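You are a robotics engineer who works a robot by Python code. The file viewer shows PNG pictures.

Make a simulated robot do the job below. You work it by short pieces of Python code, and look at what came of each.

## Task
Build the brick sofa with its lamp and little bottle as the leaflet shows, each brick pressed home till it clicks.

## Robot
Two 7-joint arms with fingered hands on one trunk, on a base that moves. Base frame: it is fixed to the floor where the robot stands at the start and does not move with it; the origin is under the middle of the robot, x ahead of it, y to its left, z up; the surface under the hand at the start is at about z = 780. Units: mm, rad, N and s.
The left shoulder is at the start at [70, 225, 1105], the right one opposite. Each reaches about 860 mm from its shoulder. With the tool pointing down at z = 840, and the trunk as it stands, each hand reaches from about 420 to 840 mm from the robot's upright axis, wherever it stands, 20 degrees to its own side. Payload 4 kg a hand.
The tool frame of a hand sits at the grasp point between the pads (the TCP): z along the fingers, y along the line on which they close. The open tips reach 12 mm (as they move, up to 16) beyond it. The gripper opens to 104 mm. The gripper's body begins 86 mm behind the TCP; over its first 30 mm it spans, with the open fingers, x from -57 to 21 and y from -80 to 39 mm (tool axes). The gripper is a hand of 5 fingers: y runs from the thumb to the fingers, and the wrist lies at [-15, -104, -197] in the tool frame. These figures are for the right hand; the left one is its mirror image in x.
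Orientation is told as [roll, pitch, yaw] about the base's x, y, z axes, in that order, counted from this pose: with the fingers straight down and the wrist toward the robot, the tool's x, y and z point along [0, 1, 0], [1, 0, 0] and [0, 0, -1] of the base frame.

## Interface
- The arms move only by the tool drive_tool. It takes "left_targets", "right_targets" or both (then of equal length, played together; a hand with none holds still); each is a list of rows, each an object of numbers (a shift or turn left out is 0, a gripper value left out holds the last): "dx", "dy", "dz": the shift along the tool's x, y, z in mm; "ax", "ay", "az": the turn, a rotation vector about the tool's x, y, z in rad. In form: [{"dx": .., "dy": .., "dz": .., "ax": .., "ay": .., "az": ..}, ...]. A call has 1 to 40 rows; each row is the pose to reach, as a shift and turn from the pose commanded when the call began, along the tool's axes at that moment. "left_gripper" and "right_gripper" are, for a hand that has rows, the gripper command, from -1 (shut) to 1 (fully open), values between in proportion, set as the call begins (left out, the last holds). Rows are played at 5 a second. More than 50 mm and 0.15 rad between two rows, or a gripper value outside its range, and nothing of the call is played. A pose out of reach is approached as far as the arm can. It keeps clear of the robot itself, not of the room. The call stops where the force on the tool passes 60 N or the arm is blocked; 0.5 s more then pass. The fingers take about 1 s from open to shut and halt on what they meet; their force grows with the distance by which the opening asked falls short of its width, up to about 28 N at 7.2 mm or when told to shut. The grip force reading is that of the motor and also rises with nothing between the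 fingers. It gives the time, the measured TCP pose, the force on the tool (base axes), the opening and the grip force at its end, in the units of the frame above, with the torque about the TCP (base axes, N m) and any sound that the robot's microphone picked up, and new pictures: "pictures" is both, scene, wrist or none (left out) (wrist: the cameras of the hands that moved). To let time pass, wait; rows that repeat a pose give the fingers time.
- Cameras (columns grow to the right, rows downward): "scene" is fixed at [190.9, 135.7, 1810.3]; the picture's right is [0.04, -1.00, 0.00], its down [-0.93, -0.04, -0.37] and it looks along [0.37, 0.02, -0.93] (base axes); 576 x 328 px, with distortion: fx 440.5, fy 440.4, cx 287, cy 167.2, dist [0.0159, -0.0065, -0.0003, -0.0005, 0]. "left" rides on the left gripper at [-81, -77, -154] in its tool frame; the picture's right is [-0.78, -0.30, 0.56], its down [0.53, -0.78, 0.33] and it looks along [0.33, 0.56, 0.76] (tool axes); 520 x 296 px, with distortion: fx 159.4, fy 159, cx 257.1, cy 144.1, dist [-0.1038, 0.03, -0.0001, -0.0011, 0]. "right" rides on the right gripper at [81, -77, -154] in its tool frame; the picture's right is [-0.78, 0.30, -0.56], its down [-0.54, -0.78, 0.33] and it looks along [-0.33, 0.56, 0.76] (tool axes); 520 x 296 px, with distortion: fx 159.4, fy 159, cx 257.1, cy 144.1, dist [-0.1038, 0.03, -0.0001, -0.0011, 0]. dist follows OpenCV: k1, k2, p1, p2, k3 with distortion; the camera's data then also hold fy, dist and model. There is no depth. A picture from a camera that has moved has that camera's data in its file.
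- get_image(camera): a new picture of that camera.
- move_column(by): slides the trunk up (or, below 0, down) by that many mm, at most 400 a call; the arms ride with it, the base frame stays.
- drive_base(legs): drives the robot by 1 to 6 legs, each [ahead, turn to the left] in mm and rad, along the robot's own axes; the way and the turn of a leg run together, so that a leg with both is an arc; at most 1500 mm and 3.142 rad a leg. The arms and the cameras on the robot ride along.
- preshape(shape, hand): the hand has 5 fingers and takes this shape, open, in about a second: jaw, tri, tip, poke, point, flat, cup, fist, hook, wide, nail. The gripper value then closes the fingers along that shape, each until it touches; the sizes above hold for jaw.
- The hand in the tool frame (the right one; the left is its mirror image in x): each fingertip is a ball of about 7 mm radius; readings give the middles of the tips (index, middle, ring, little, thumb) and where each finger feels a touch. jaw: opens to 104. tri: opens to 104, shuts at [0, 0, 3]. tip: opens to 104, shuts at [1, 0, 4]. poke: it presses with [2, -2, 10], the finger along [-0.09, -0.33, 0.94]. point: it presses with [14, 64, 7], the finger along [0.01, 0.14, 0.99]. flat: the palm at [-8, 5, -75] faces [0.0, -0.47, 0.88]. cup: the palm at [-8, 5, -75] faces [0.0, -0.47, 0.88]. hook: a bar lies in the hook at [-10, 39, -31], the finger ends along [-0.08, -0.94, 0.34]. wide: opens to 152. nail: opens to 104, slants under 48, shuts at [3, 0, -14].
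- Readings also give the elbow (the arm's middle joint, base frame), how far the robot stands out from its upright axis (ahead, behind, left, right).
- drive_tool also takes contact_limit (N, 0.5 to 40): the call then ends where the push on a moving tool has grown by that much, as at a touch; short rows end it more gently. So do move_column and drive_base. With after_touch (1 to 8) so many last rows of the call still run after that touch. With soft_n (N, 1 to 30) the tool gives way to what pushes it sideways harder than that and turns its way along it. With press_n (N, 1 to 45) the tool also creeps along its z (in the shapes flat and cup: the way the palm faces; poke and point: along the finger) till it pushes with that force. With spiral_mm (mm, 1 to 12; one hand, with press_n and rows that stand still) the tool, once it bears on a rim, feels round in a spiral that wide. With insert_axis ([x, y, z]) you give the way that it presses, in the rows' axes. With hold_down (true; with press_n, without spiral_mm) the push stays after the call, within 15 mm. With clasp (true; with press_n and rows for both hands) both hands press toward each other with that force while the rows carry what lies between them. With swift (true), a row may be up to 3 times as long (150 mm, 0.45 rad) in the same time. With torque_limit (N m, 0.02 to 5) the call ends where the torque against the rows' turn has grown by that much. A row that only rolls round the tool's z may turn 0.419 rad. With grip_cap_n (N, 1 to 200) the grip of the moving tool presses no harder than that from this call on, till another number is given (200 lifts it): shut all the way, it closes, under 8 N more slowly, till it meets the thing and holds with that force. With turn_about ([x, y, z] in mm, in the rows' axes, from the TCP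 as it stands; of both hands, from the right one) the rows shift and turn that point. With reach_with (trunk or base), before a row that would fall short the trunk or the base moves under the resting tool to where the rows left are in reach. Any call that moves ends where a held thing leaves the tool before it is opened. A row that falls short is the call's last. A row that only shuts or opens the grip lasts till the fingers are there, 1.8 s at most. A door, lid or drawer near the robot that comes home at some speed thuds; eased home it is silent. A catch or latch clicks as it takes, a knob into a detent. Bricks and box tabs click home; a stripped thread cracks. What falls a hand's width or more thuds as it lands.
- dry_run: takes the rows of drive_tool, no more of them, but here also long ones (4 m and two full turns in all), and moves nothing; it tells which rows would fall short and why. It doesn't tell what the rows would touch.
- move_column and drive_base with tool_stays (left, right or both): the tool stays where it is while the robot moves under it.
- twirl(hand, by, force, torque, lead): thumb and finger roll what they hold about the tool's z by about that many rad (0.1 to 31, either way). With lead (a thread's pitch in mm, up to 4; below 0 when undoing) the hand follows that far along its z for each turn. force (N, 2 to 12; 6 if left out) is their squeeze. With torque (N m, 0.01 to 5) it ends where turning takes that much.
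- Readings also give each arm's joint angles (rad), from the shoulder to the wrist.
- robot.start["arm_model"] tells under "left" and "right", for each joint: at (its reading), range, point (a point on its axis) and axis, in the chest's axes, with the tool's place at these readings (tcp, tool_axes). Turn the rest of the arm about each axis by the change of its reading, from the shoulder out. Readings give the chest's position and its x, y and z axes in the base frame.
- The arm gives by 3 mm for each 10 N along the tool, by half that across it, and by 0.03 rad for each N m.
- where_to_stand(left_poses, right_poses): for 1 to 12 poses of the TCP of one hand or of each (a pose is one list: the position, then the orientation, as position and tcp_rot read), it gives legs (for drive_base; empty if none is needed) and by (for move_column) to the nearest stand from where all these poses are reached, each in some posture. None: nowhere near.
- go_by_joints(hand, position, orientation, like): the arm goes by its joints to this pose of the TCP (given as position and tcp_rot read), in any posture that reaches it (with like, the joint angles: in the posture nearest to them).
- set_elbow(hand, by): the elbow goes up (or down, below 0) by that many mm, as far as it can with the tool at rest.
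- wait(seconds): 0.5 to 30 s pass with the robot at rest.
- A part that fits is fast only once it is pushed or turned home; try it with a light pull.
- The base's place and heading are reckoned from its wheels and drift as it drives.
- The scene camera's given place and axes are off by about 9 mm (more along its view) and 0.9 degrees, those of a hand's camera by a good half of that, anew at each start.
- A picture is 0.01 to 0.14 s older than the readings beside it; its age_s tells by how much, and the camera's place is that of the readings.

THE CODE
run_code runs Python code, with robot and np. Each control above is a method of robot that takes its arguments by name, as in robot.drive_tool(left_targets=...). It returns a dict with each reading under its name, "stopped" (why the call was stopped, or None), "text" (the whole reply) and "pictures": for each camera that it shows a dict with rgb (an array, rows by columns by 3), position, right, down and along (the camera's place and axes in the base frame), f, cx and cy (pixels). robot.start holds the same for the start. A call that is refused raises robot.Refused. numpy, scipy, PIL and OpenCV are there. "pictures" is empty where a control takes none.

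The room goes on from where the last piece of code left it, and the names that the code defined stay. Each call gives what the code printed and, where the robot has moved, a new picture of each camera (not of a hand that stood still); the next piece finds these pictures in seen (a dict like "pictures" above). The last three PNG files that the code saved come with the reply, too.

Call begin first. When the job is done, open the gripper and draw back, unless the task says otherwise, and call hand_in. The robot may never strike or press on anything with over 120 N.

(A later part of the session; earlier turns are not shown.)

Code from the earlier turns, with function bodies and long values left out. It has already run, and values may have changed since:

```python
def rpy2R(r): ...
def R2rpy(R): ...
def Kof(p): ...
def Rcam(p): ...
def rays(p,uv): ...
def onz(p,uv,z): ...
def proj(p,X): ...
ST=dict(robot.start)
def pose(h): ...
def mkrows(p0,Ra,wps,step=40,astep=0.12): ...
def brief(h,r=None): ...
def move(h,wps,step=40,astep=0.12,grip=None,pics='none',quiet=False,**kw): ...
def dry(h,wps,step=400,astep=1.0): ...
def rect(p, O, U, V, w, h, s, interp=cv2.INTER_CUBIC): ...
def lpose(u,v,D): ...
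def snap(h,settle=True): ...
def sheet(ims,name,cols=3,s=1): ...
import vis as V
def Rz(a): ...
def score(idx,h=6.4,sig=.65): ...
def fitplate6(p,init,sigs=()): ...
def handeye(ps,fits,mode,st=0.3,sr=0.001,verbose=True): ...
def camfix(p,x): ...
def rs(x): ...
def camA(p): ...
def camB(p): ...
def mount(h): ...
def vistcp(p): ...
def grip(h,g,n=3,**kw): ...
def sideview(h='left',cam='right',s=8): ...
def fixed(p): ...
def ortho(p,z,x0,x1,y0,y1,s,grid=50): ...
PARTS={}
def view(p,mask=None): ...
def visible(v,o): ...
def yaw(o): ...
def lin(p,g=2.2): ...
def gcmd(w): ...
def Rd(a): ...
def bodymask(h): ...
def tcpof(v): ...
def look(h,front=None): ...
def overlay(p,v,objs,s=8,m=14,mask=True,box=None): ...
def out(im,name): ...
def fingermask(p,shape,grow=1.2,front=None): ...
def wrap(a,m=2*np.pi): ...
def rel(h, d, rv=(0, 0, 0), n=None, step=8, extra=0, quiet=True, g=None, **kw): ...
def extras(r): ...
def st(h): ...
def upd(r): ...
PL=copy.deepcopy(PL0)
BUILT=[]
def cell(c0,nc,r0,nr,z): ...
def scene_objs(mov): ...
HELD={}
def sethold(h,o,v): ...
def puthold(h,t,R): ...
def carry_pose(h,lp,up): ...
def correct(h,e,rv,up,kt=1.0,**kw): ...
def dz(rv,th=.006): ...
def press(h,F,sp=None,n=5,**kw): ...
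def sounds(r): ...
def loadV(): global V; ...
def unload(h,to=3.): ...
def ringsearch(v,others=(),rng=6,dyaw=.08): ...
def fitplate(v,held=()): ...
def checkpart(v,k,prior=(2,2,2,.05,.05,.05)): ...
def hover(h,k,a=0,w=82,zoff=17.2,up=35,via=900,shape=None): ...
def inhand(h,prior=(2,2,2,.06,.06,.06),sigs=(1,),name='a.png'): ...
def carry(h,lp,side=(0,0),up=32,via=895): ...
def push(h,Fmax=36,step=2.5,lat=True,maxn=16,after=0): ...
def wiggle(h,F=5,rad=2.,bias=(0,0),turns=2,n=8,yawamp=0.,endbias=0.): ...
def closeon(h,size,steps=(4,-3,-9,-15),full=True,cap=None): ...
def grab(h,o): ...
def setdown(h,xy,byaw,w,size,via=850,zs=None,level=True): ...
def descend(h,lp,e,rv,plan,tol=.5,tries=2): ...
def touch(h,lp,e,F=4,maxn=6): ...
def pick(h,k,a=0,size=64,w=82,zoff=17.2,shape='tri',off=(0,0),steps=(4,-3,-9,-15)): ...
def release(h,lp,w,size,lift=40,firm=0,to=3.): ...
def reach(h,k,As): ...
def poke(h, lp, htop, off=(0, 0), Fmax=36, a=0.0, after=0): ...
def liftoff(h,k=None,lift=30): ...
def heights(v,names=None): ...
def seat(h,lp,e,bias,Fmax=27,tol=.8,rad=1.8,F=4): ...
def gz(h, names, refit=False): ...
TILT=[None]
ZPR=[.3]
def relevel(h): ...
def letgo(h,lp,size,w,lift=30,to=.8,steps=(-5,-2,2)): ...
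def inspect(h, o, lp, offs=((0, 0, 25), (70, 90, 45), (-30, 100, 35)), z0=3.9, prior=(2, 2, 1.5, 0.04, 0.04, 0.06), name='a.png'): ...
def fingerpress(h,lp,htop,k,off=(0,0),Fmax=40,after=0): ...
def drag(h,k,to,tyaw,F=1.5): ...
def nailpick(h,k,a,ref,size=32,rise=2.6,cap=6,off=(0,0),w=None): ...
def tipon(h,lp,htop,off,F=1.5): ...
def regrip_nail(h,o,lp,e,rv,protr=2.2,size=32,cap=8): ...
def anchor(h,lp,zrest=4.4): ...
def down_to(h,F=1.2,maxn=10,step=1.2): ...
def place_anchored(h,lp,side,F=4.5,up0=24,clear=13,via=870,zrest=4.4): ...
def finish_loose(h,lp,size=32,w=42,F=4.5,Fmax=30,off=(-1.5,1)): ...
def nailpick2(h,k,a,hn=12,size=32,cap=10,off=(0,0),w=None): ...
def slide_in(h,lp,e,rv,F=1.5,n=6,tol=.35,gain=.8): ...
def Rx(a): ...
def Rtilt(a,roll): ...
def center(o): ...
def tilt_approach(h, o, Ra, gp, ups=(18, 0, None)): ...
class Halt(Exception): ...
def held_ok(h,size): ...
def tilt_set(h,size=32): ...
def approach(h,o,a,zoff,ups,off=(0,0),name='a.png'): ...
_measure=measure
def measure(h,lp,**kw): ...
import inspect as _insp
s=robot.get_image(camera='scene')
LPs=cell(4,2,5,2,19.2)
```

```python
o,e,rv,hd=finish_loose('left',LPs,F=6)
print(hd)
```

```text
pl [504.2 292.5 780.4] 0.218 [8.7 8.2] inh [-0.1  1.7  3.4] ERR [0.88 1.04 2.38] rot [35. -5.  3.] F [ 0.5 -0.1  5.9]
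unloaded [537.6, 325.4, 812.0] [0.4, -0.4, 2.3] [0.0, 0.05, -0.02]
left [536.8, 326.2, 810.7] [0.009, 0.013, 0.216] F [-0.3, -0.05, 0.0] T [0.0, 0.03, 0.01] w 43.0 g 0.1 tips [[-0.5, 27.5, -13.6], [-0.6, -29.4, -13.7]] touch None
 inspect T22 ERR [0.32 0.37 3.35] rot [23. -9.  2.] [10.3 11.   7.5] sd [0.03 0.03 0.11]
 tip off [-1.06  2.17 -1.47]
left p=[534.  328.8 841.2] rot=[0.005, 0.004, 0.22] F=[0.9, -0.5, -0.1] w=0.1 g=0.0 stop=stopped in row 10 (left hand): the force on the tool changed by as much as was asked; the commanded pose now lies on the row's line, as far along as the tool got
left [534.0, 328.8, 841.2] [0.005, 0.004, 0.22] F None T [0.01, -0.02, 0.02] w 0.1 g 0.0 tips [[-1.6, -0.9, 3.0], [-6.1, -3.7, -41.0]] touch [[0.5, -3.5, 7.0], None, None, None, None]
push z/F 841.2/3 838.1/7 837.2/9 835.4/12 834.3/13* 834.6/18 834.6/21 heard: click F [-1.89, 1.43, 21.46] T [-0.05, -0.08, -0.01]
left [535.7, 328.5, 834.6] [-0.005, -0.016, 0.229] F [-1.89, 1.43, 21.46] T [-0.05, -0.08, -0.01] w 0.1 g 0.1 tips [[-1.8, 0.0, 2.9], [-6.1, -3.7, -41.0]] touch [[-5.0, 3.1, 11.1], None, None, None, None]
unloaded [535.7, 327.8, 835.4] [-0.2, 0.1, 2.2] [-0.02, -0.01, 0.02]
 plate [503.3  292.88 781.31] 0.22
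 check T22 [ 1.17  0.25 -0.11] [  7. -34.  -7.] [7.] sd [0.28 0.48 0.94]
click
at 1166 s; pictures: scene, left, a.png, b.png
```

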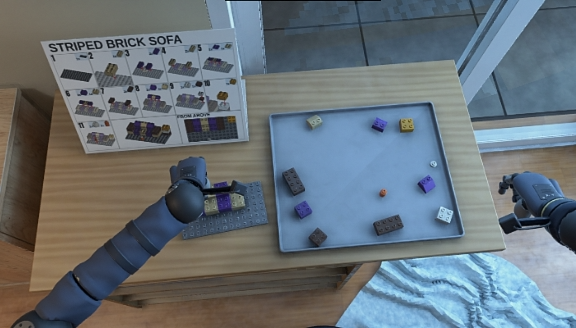

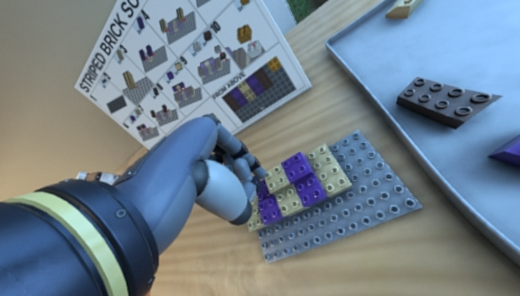

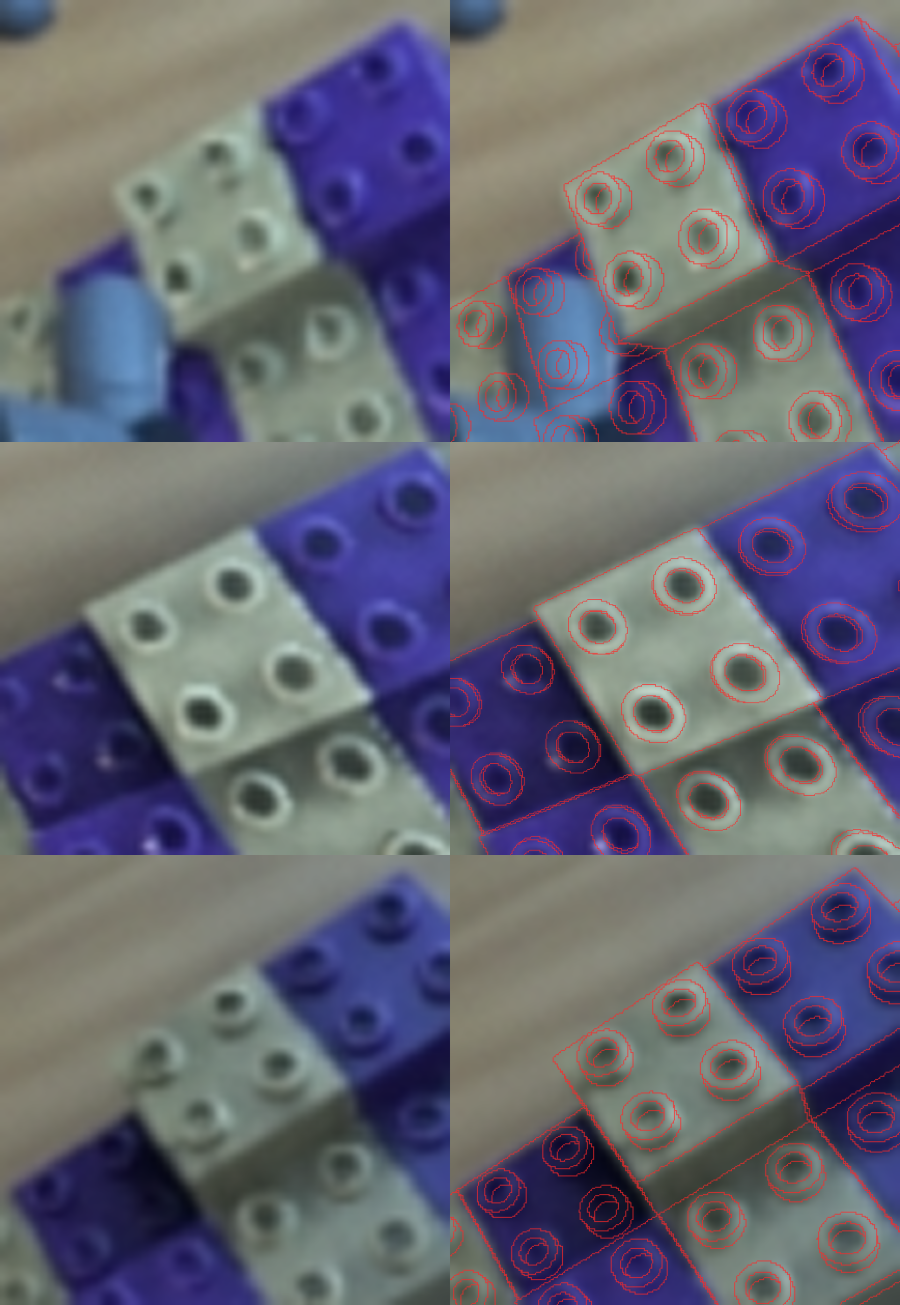

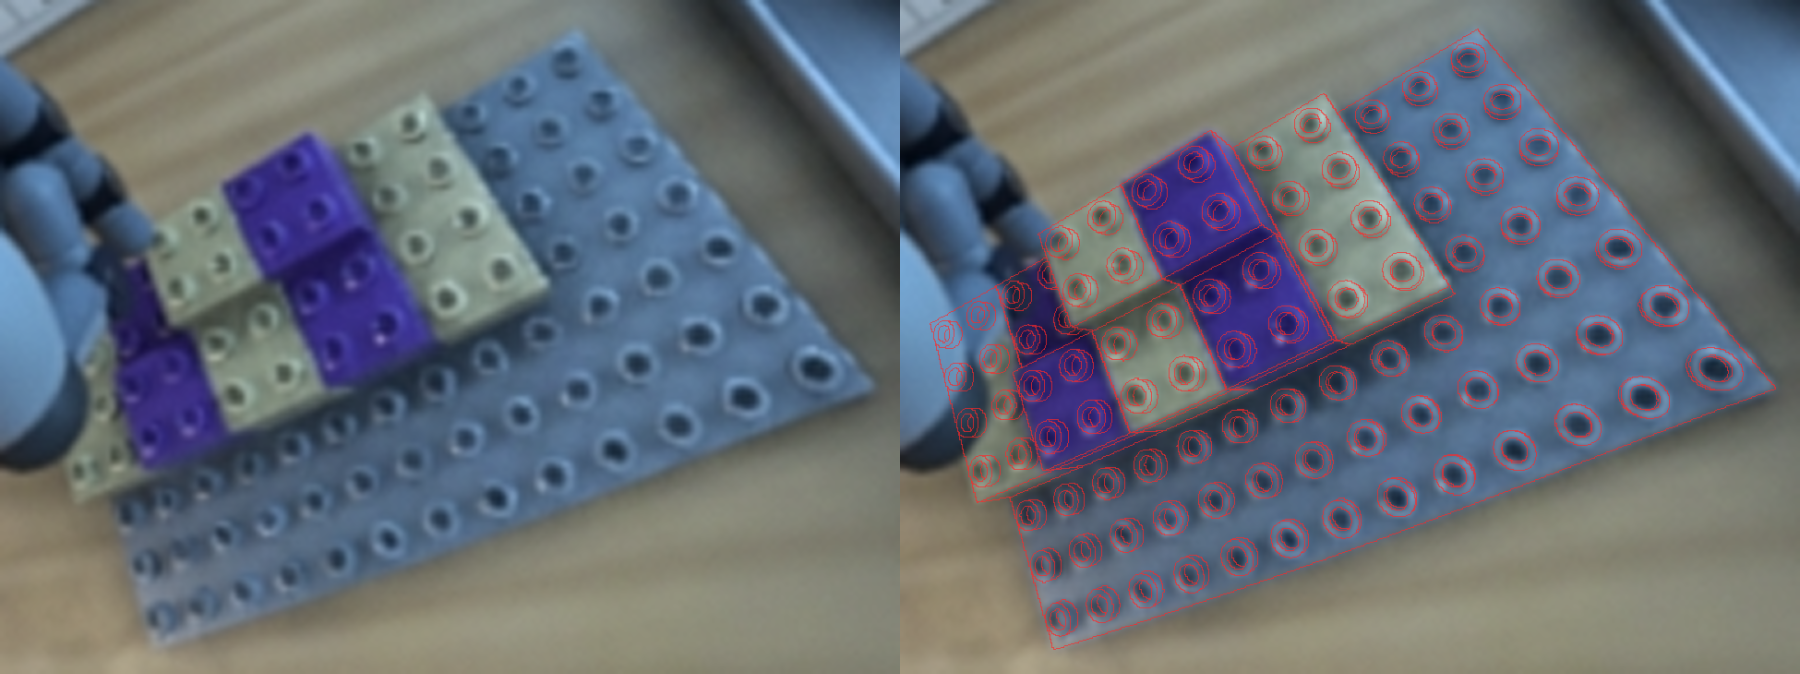

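```python
reach('left','P22b',[0,-np.pi/2])
o=hover('left','P22b',-np.pi/2,w=43,zoff=5.2,up=42,shape='nail')
print(ST['left_fingertips'])
v,p=look('left',o)
out(ortho(p,784,400,640,0,200,4),'b.png')
```

```text
left P22b a 0 yaw 0.65 every row is in reach
left P22b a -1.57 yaw -0.92 every row is in reach
left p=[502.7  98.5 828.8] rot=[-0.001, -0.001, -0.918] F=[0.3, -0.7, -0.5] w=43.2 g=0.0 stop=None
[[-1.2, 29.3, -14.7], [8.8, -3.5, -47.0], [25.1, -6.8, -54.6], [37.8, -7.9, -62.6], [-0.5, -28.5, -15.0]]
at 1172 s; pictures: scene, left, b.png
```

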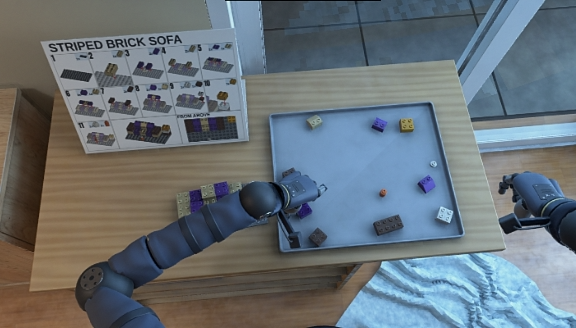

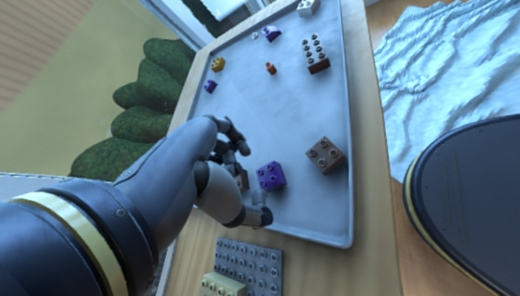

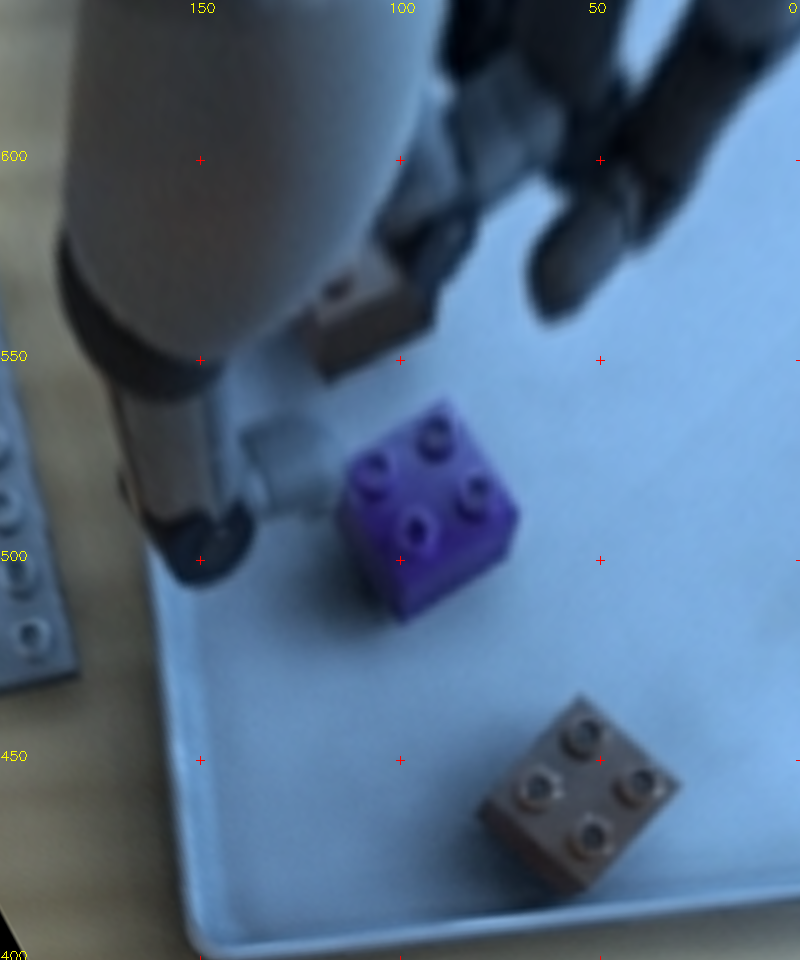

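```python
o=nailpick2('left','P22b',-np.pi/2)
```

```text
left p=[501.5  96.7 832.9] rot=[0.003, 0.01, -0.923] F=[-0.7, -0.6, 0.0] w=43.2 g=0.1 stop=None
 part [504.12  95.04 784.  ] 0.568 [7.6] move [  2.86  -1.75 -26.82]
 part [504.09  95.11 784.  ] 0.577 [5.5] move [  1.14   0.04 -17.28]
 part [503.71  94.56 784.  ] 0.558 [6.7] move [-0.72  1.85  1.41]
left [505.9, 93.6, 789.6] [0.002, 0.005, -0.993] F [0.34, 0.21, 1.74] T [0.04, 0.02, 0.01] w 27.5 g 10.1 tips [[-1.6, 20.9, -14.1], [-2.4, -22.0, -15.4]] touch [[0.1, 16.8, -9.9], None, None, None, [-0.6, -17.0, -10.7]]
 inhand [-0.35  0.63  5.99] world tilt [592. -17.  -9.] [6.]
left [504.3, 96.8, 803.2] [0.002, 0.002, -0.992] F [0.04, 0.47, -0.22] T [0.02, 0.01, 0.02] w 27.0 g 9.8 tips [[-1.6, 20.9, -14.1], [-3.2, -22.2, -14.2]] touch [[0.2, 16.5, -9.9], None, None, None, [-0.5, -16.3, -10.8]]
at 1189 s; pictures: scene, left, a.png
```

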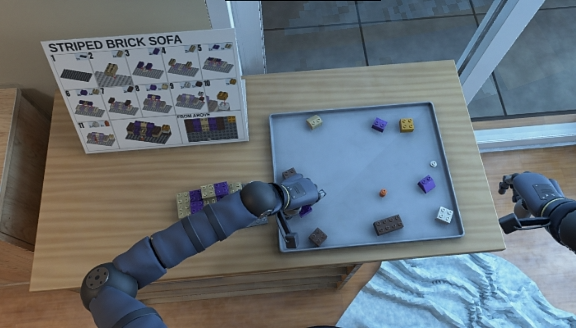

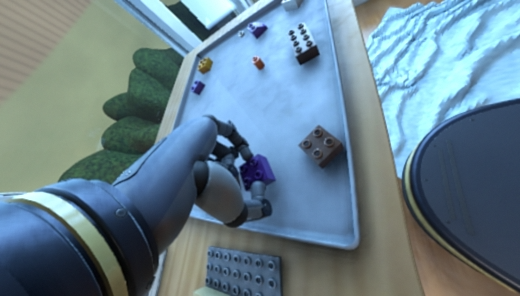

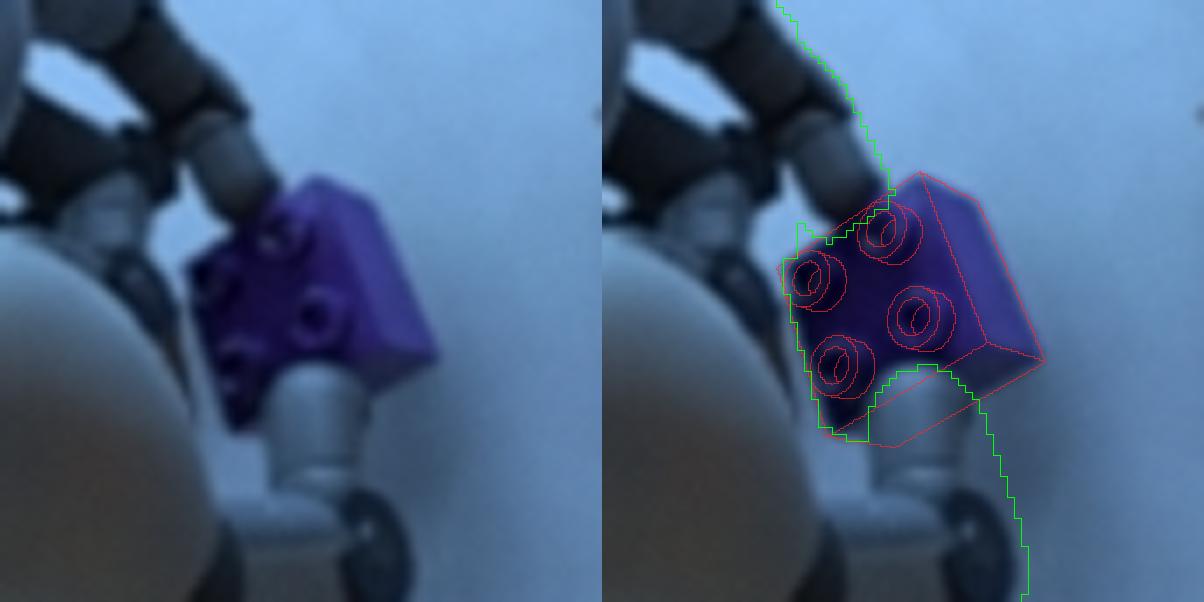

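```python
def turnheld(h,a):
    o,lt,lR=HELD[h];HELD[h]=(o,lt,lR@Rz(a))
turnheld('left',-np.pi/2)
LPs=cell(2,2,5,2,19.2)
print(R2rpy(carry_pose('left',LPs,30)[1]))
e,rv=place_anchored('left',LPs,(2.5,3),up0=31,clear=14,via=885)
```

```text
[-0.01  0.01  0.21]
 pl [502.5 293.  780.6] 0.222 [8.4 5.6] inh [0.5 1.1 6. ] ERR [ 3.97  2.89 30.94] rot [  7.   3. -36.] F [0.1 0.2 0.1]
 pl [502.9 293.  781. ] 0.222 [8.3 5.4] inh [-0.4  0.9  6. ] ERR [ 2.23  2.05 13.67] rot [ 1. 13. 41.] F [ 0.3  0.2 -0.1]
 pl [503.1 293.1 780.1] 0.222 [8.5 5.2] inh [0.7 1.  5.9] ERR [2.72 3.42 8.05] rot [ 30.  11. -23.] F [-0.5  0.4 -0.1]
 pl [503.7 292.7 781.5] 0.223 [9.4 6.4] inh [0.8 1.2 5.9] ERR [2.61 4.08 3.37] rot [ 35.   8. -28.] F [0.7 0.4 1.7]
 anchored by 1.03 ERR [2.03 3.56 4.4 ] [ 35.   8. -29.] inh [0.25 0.62 4.89]
 pl [503.6 293.5 780.3] 0.223 [9.5 6.7] inh [0.8 0.7 4.8] ERR [1.16 3.3  4.11] rot [ 44.   7. -26.] F [-0.4  1.2  4. ]
 pl [504.  292.2 780.6] 0.219 [8.5 5.5] inh [0.5 0.6 4.8] ERR [0.08 0.96 3.44] rot [47.  9. 12.] F [-0.1  1.2  2.7]
 pl [503.3 292.2 780.7] 0.218 [8.1 5.1] inh [0.4 0.2 4.8] ERR [-0.34  0.92  4.12] rot [64.  7. 18.] F [ 0.1 -0.2 -1. ]
 pl [504.  291.9 781. ] 0.216 [8.1 5.3] inh [0.5 0.2 4.8] ERR [-0.38  0.9   4.47] rot [71. -3. 16.] F [-0.4  0.4  0.7]
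 pl [503.  290.5 780.2] 0.218 [9.9 6.3] inh [0.5 0.4 4.8] ERR [-0.2   0.98  4.07] rot [68. -5. 20.] F [0.2 1.  1.9]
 caught
left [529.1, 353.7, 815.0] [-0.013, 0.009, 0.225] F [0.18, 1.03, 1.87] T [0.02, 0.02, 0.01] w 27.1 g 9.5 tips [[-1.6, 20.9, -14.1], [-2.2, -20.9, -14.9]] touch [[1.8, 15.9, -9.6], None, None, None, [0.0, -15.8, -9.8]]
at 1209 s; pictures: scene, left, a.png
```

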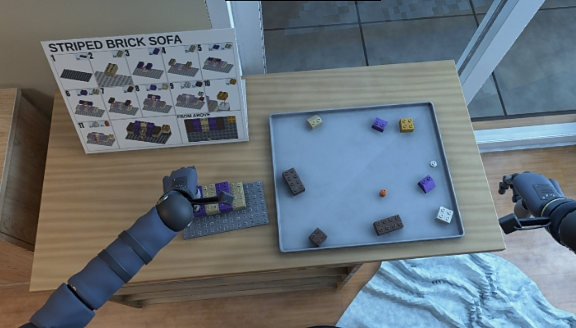

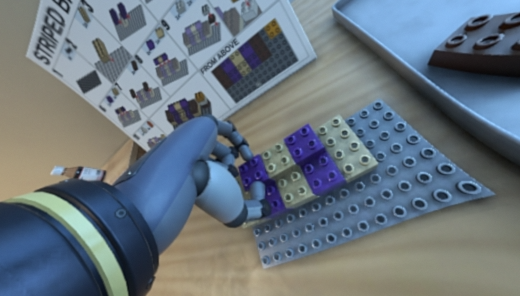

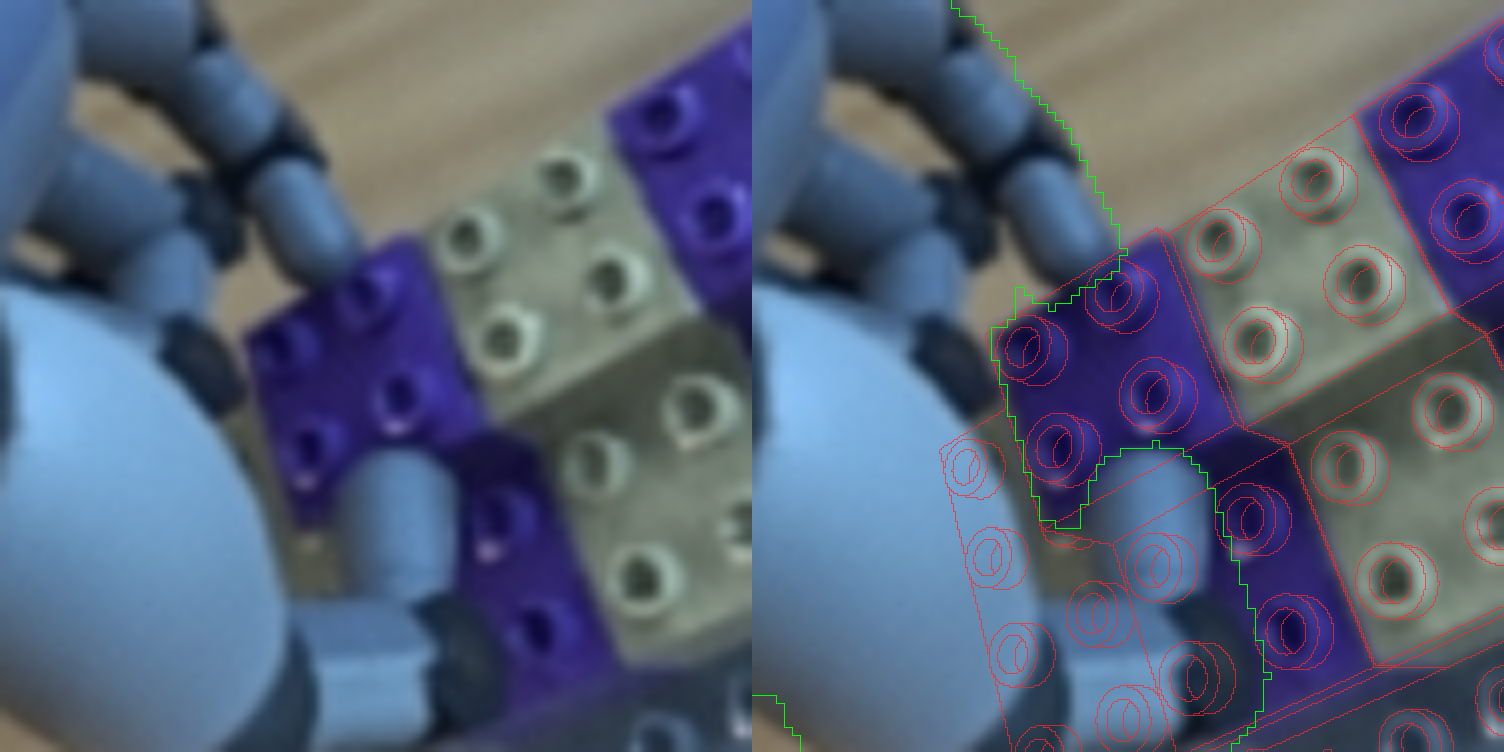

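```python
r=rel('left',PL['R']@np.array([0,.1,-.5]),PL['R']@np.array([-.025,0,0]),n=2,extra=1)
e,rv=measure('left',LPs,name=None)
o,e,rv,hd=finish_loose('left',LPs,F=6)
print(hd)
```

```text
pl [502.3 290.  780.3] 0.216 [9.1 5.8] inh [0.4 0.3 4.8] ERR [-0.26  1.03  3.79] rot [43.  5. 15.] F [-0.2 -0.9  2.7]
 pl [504.4 289.9 780.7] 0.215 [9.7 6.4] inh [0.7 0.6 4.8] ERR [0.39 1.39 2.43] rot [29.  7. 14.] F [-0.5 -0.4  7.6]
unloaded [531.2, 353.6, 814.1] [0.6, 0.4, 1.1] [0.02, 0.0, -0.01]
left [531.2, 355.5, 813.9] [-0.037, 0.014, 0.22] F [0.02, -0.01, -0.06] T [-0.01, 0.0, 0.0] w 41.1 g 0.0 tips [[-1.1, 28.1, -13.1], [-1.2, -29.1, -14.8]] touch None
 inspect P22b ERR [-0.44  0.01  3.41] rot [-0.  8.  4.] [4.9 7.9 5. ] sd [0.04 0.03 0.12]
 tip off [-2.07  0.03  1.23]
left p=[529.3 355.2 837.8] rot=[0.001, -0.002, 0.217] F=[-0.6, 1.1, 1.0] w=0.1 g=0.0 stop=stopped in row 8 (left hand): the force on the tool changed by as much as was asked; the commanded pose now lies on the row's line, as far along as the tool got
left [529.3, 355.2, 837.8] [0.001, -0.002, 0.217] F None T [-0.03, 0.03, -0.03] w 0.1 g 0.0 tips [[-2.9, -1.3, 2.7], [-6.1, -3.1, -41.5]] touch [[-5.4, 0.8, 10.0], None, None, None, None]
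push z/F 838.1/4 837.5/8 837.2/11 834.4/13 835.5/16* 834.9/21 835.9/24 heard: click F [-0.22, 2.91, 24.14] T [-0.13, -0.09, 0.02]
left [532.1, 356.5, 835.9] [-0.005, -0.025, 0.218] F [-0.22, 2.91, 24.14] T [-0.13, -0.09, 0.02] w 0.1 g 0.0 tips [[-2.8, -1.2, 2.1], [-6.1, -3.1, -41.5]] touch [[-4.8, 2.3, 8.4], None, None, None, None]
unloaded [529.9, 356.6, 831.9] [-0.6, 0.0, -0.5] [-0.02, 0.05, -0.02]
 plate [502.72 290.03 780.79] 0.216
 check P22b [ 0.68  0.46 -1.47] [-35.  26.  -9.] [5.7] sd [0.36 0.58 1.08]
click
at 1245 s; pictures: scene, left, a.png, b.png
```

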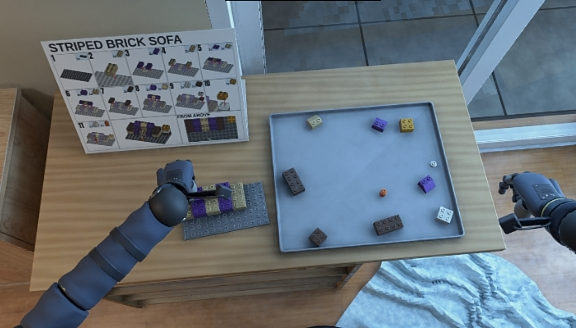

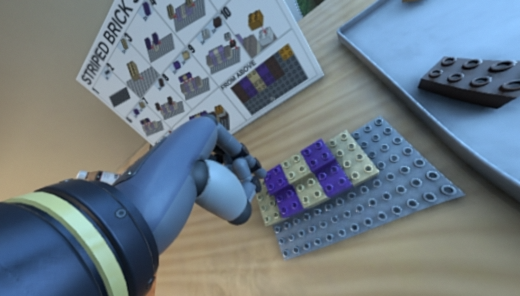

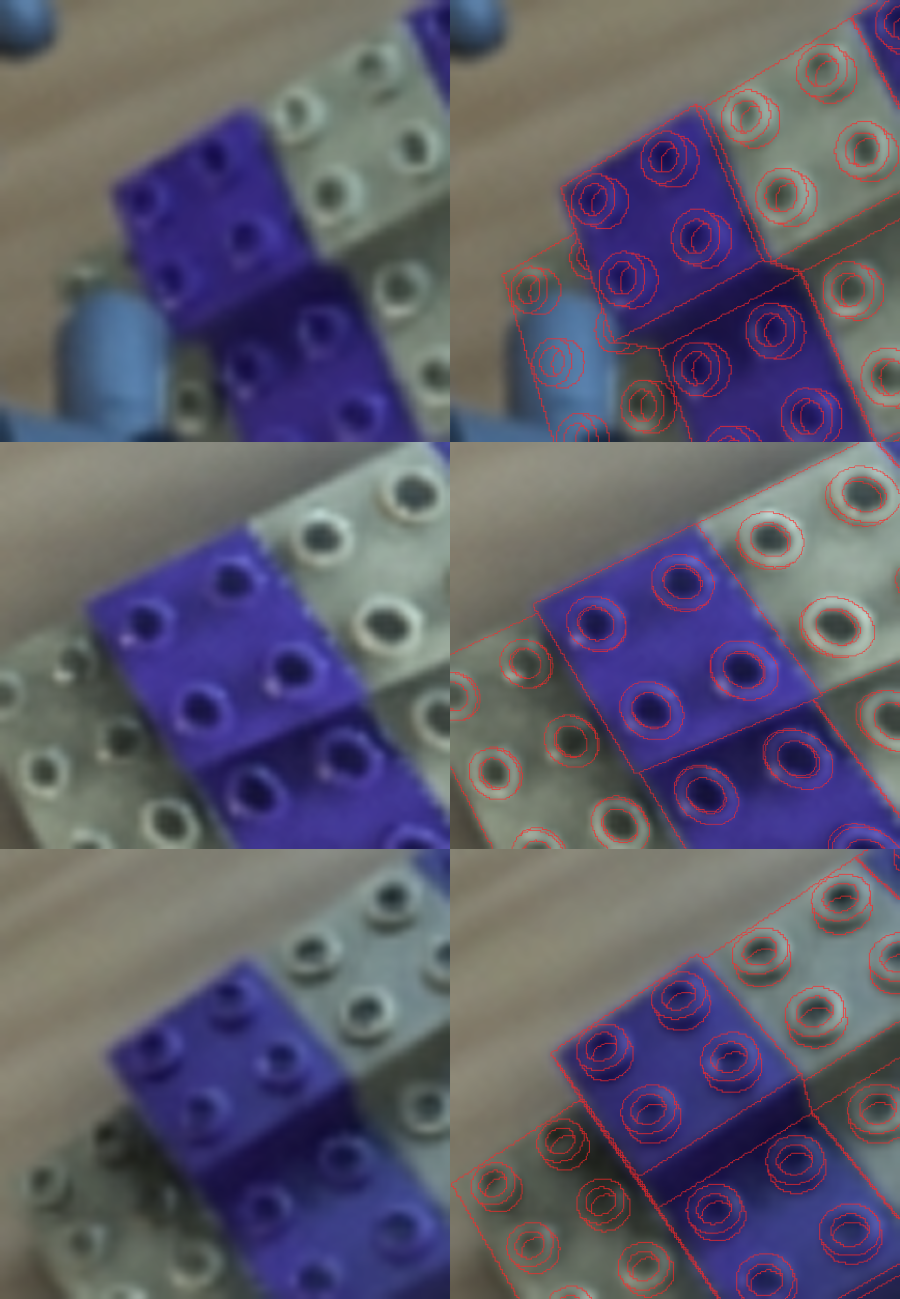

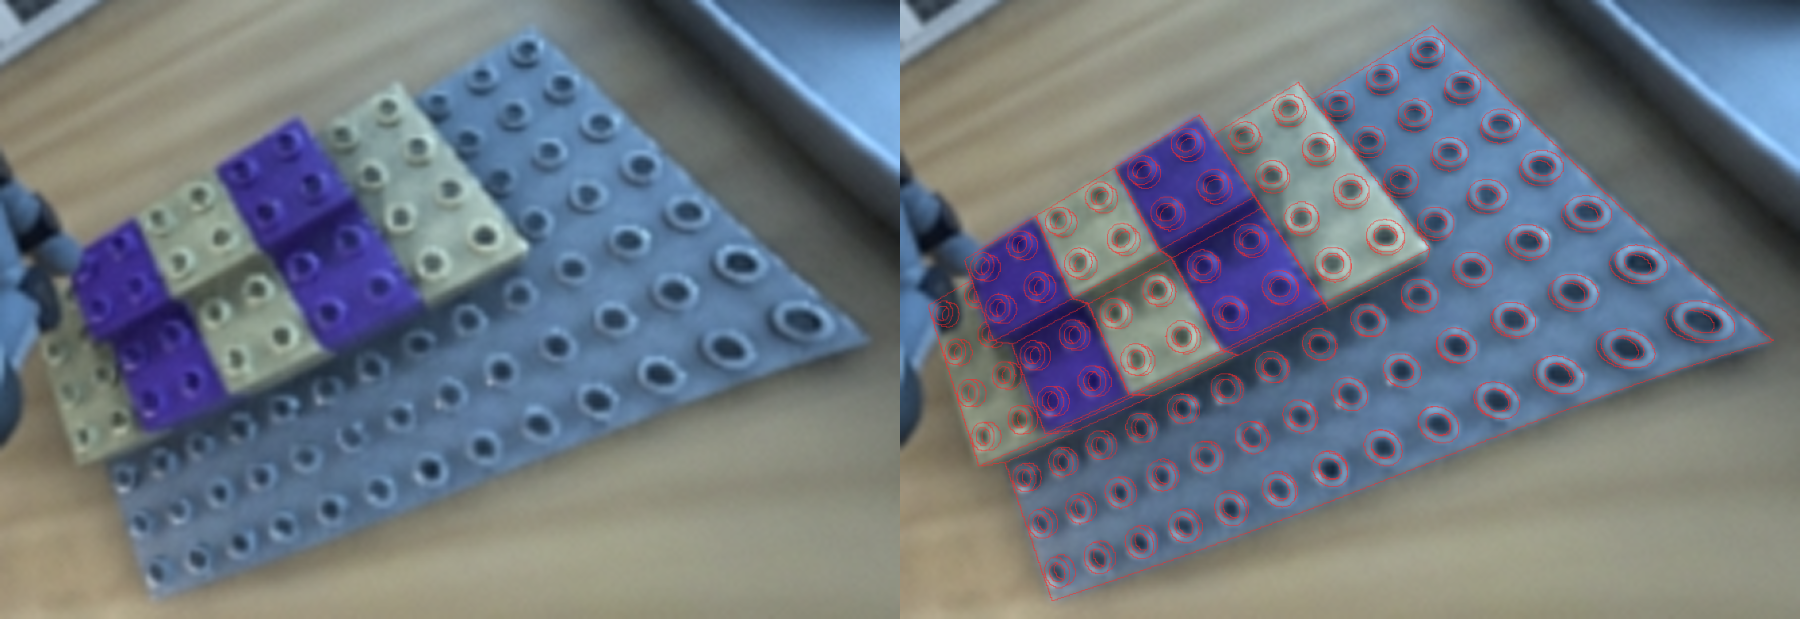

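```python
o=hover('left','B24a',0,w=78,zoff=17.5,up=40,shape='tri')
print(ST['left_fingertips'])
r=move('left',[([600,200,860],Rd(0.3))],quiet=True)
v,p=look('left',o)
f=V.fit([v],[o],[4,4,0,0,0,.1],iters=8,sigs=(1.2,),ss=3,ground=0,sig=.85);print(o['t'],yaw(o),f['rms'])
out(np.hstack([ortho(p,784,480,720,40,220,4),ortho(p,799,480,720,40,220,4)]),'b.png')
```

```text
left p=[574.9 123.3 840. ] rot=[-0.005, 0.005, 0.497] F=[-0.2, 0.0, -0.2] w=80.3 g=0.0 stop=None
[[-9.0, 46.1, 3.6], [8.4, 46.0, 3.4], [25.7, -7.5, -54.8], [37.3, -8.2, -62.5], [0.0, -47.0, 3.2]]
[577.75 120.12 784.  ] 0.48751359581299125 [np.float64(5.4)]
at 1251 s; pictures: scene, left, b.png
```

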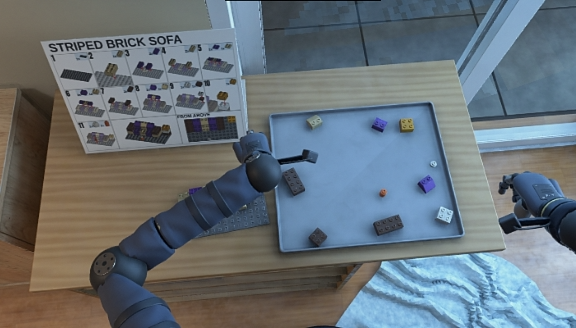

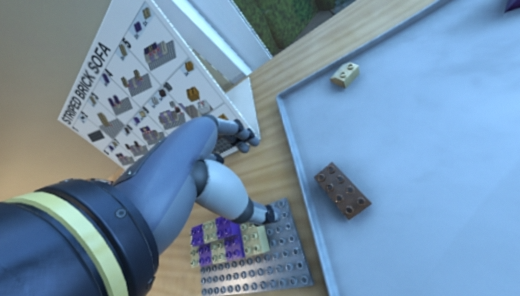

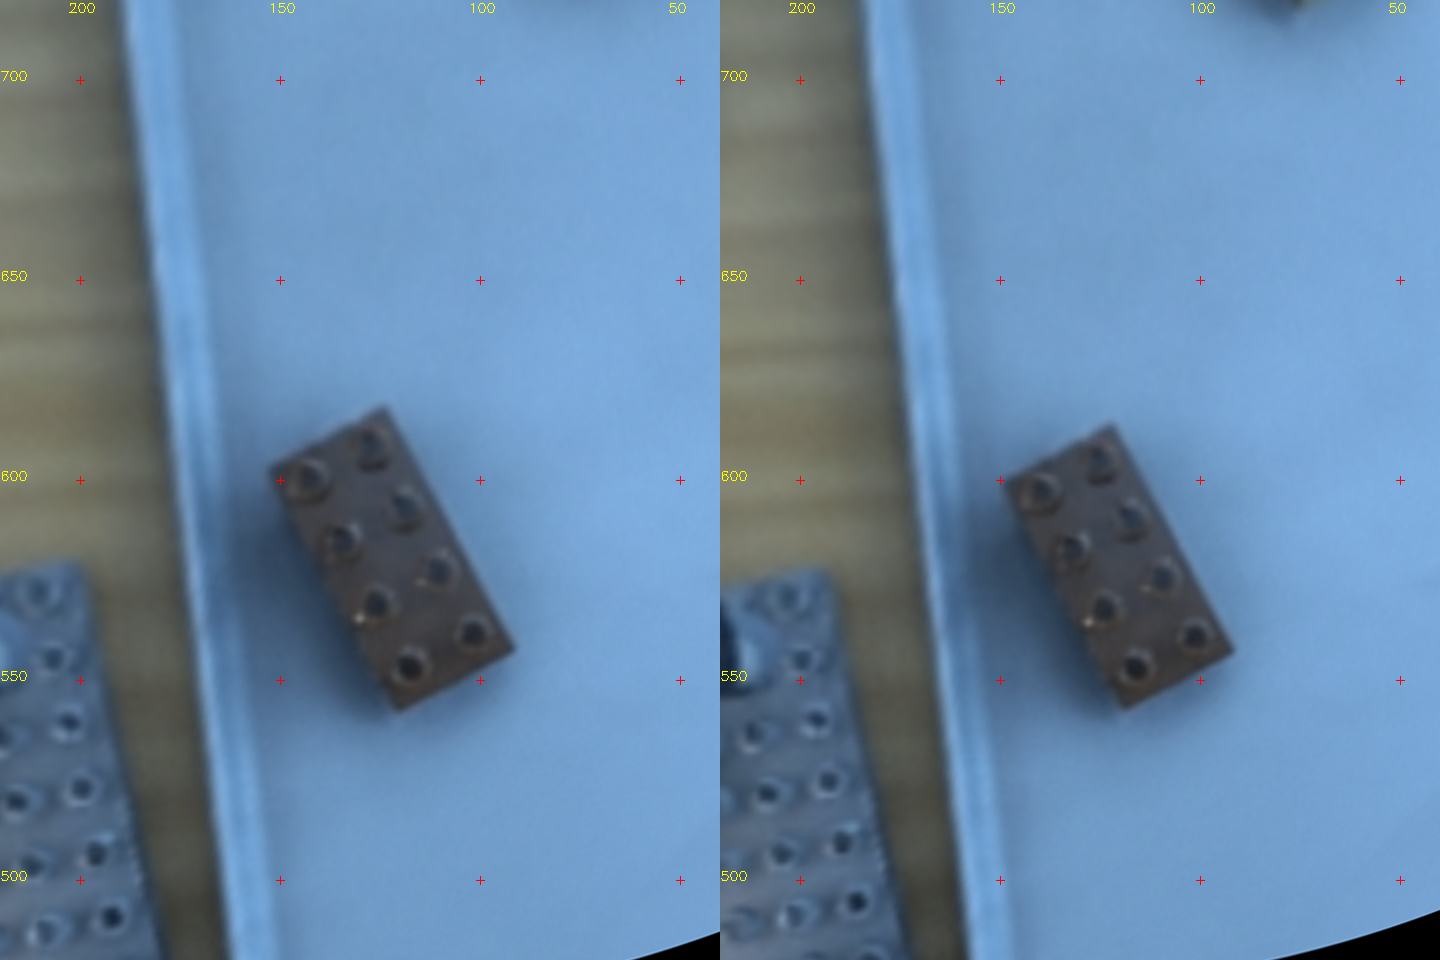

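```python
grip('left',gcmd(78),2,grip_cap_n=200)
o=pick('left','B24a',0,size=64,w=78,zoff=17.5)
```

```text
left p=[578.9 120.2 836.8] rot=[0.003, 0.001, 0.49] F=[-0.1, -0.1, -0.3] w=80.2 g=0.1 stop=None
 part [578.02 121.31 784.  ] 0.494 [4.7] move [ -0.57   1.4  -21.29]
 part [577.95 120.49 784.  ] 0.493 [4.5] move [  1.15   0.67 -14.6 ]
 part [578.51 120.78 784.  ] 0.489 [4.] move [-0.34 -0.09  1.18]
left [579.0, 120.9, 800.0] [0.0, 0.0, 0.491] F [0.11, 0.21, 0.26] T [-0.02, -0.01, 0.0] w 51.7 g 28.2 tips [[-7.0, 35.7, 4.4], [8.8, 36.1, 4.9], [-0.4, -35.6, 3.7]] touch [[-7.9, 31.8, 4.0], [9.5, 31.5, 3.7], None, None, [0.1, -32.8, 3.2]]
 inhand [ 0.09 -0.13 14.91] world tilt [495.  20.  -8.] [3.6]
left [579.9, 120.4, 825.4] [0.001, 0.002, 0.489] F [-0.32, -0.22, -0.43] T [-0.03, 0.01, -0.04] w 51.3 g 28.1 tips [[-7.0, 35.7, 4.4], [8.8, 36.1, 4.9], [0.0, -36.0, 2.8]] touch [[-8.7, 32.7, 4.3], [9.1, 31.5, 3.7], None, None, [0.5, -32.2, 3.9]]
at 1269 s; pictures: scene, left, a.png
```

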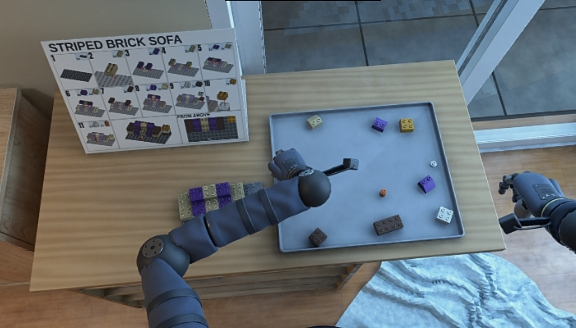

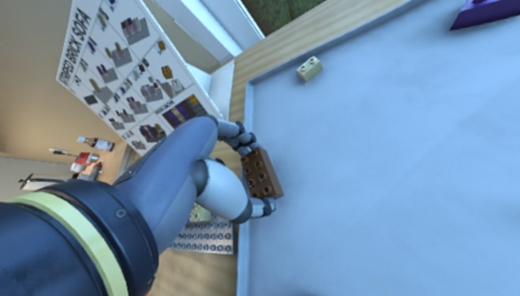

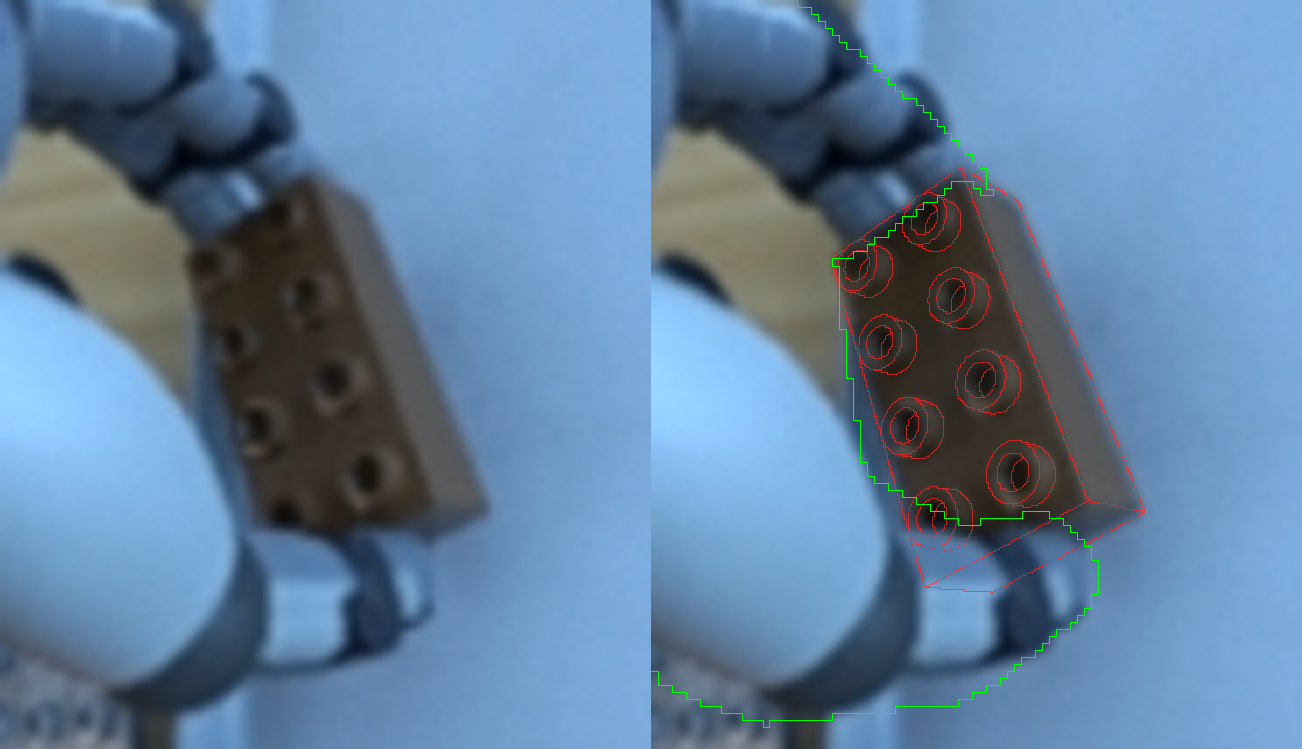

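```python
LPs=cell(8,2,3,4,19.2);TILT[0]=0.02;ZPR[0]=0.3
e,rv=place_anchored('left',LPs,(-2.5,-3.5),up0=31,clear=14,via=890)
```

```text
pl [502.5 289.1 780.6] 0.217 [6.9 4. ] inh [-0.6 -0.6 14.6] ERR [-3.48 -4.69 28.75] rot [13. -0.  3.] F [-0.2  0.  -0.2]
 pl [502.2 288.6 781. ] 0.217 [7.  3.2] inh [-1.6 -2.1 13.6] ERR [-3.79 -4.82 14.51] rot [-4. 19.  9.] F [ 0.2 -0.1 -0. ]
 pl [501.7 289.4 781.1] 0.218 [7.8 3.4] inh [-1.2 -2.2 13.1] ERR [-2.95 -3.45  9.85] rot [20. 25.  7.] F [-0.3 -0.2  0.1]
 pl [501.8 289.1 780.4] 0.218 [6.2 2.3] inh [-0.9 -1.1 13.3] ERR [-2.95 -3.85  6.35] rot [32. 12.  2.] F [0.8 0.2 2.5]
 anchored by -1.95 ERR [-2.12 -3.06  4.4 ] [32. 12.  2.] inh [-0.14 -0.27 15.32]
 pl [503.  289.2 782. ] 0.218 [8.8 3.4] inh [-0.5 -0.  15.2] ERR [-1.13 -2.53  4.32] rot [25.  3.  8.] F [-0.3 -0.7  2.6]
 pl [502.8 289.7 780.6] 0.219 [6.7 2.7] inh [-1.5 -2.3 13.7] ERR [-1.89 -1.76  5.87] rot [26. 32. 14.] F [-0.5 -0.8  2.3]
 pl [503.2 291.  780.8] 0.222 [7.8 3.4] inh [-1.8 -2.6 12.8] ERR [-2.19 -1.87  6.72] rot [21. 36. 14.] F [-0.4 -1.6  2.3]
 pl [504.8 293.4 780.9] 0.23 [8.  3.6] inh [-2.  -2.  12.7] ERR [-1.96 -1.26  6.73] rot [ 2. 23.  4.] F [-0.5 -0.2 -0.1]
 pl [505.5 293.4 781.5] 0.231 [8.1 3.7] inh [-2.  -2.1 12.5] ERR [-2.04 -1.41  6.92] rot [-5. 21.  5.] F [ 0.  -0.1  0.3]
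 pl [506.8 294.5 780.5] 0.234 [8.3 3.7] inh [-2.  -2.2 12.3] ERR [-2.08 -1.5   7.14] rot [-3. 25.  2.] F [-0.4 -0.3  0.3]
 pl [508.7 296.3 780.7] 0.24 [8.6 4. ] inh [-1.5 -2.  12.3] ERR [-1.76 -1.2   6.72] rot [25. 20. -6.] F [-0.7 -0.4  2.1]
 pl [510.6 297.3 780.6] 0.239 [8.4 4.1] inh [-2.3 -2.3 11.9] ERR [-2.13 -1.54  7.46] rot [10. 19.  1.] F [-0.5  0.   0.5]
left [543.6, 264.8, 825.8] [0.009, -0.018, 0.207] F [-0.47, 0.01, 0.5] T [0.01, 0.04, -0.02] w 49.8 g 28.1 tips [[-9.2, 36.7, 3.4], [8.8, 36.1, 4.9], [-0.2, -36.2, 3.2]] touch [[-8.4, 31.8, 3.7], [9.0, 32.5, 3.6], None, None, [0.0, -31.9, 2.2]]
at 1290 s; pictures: scene, left, a.png
```

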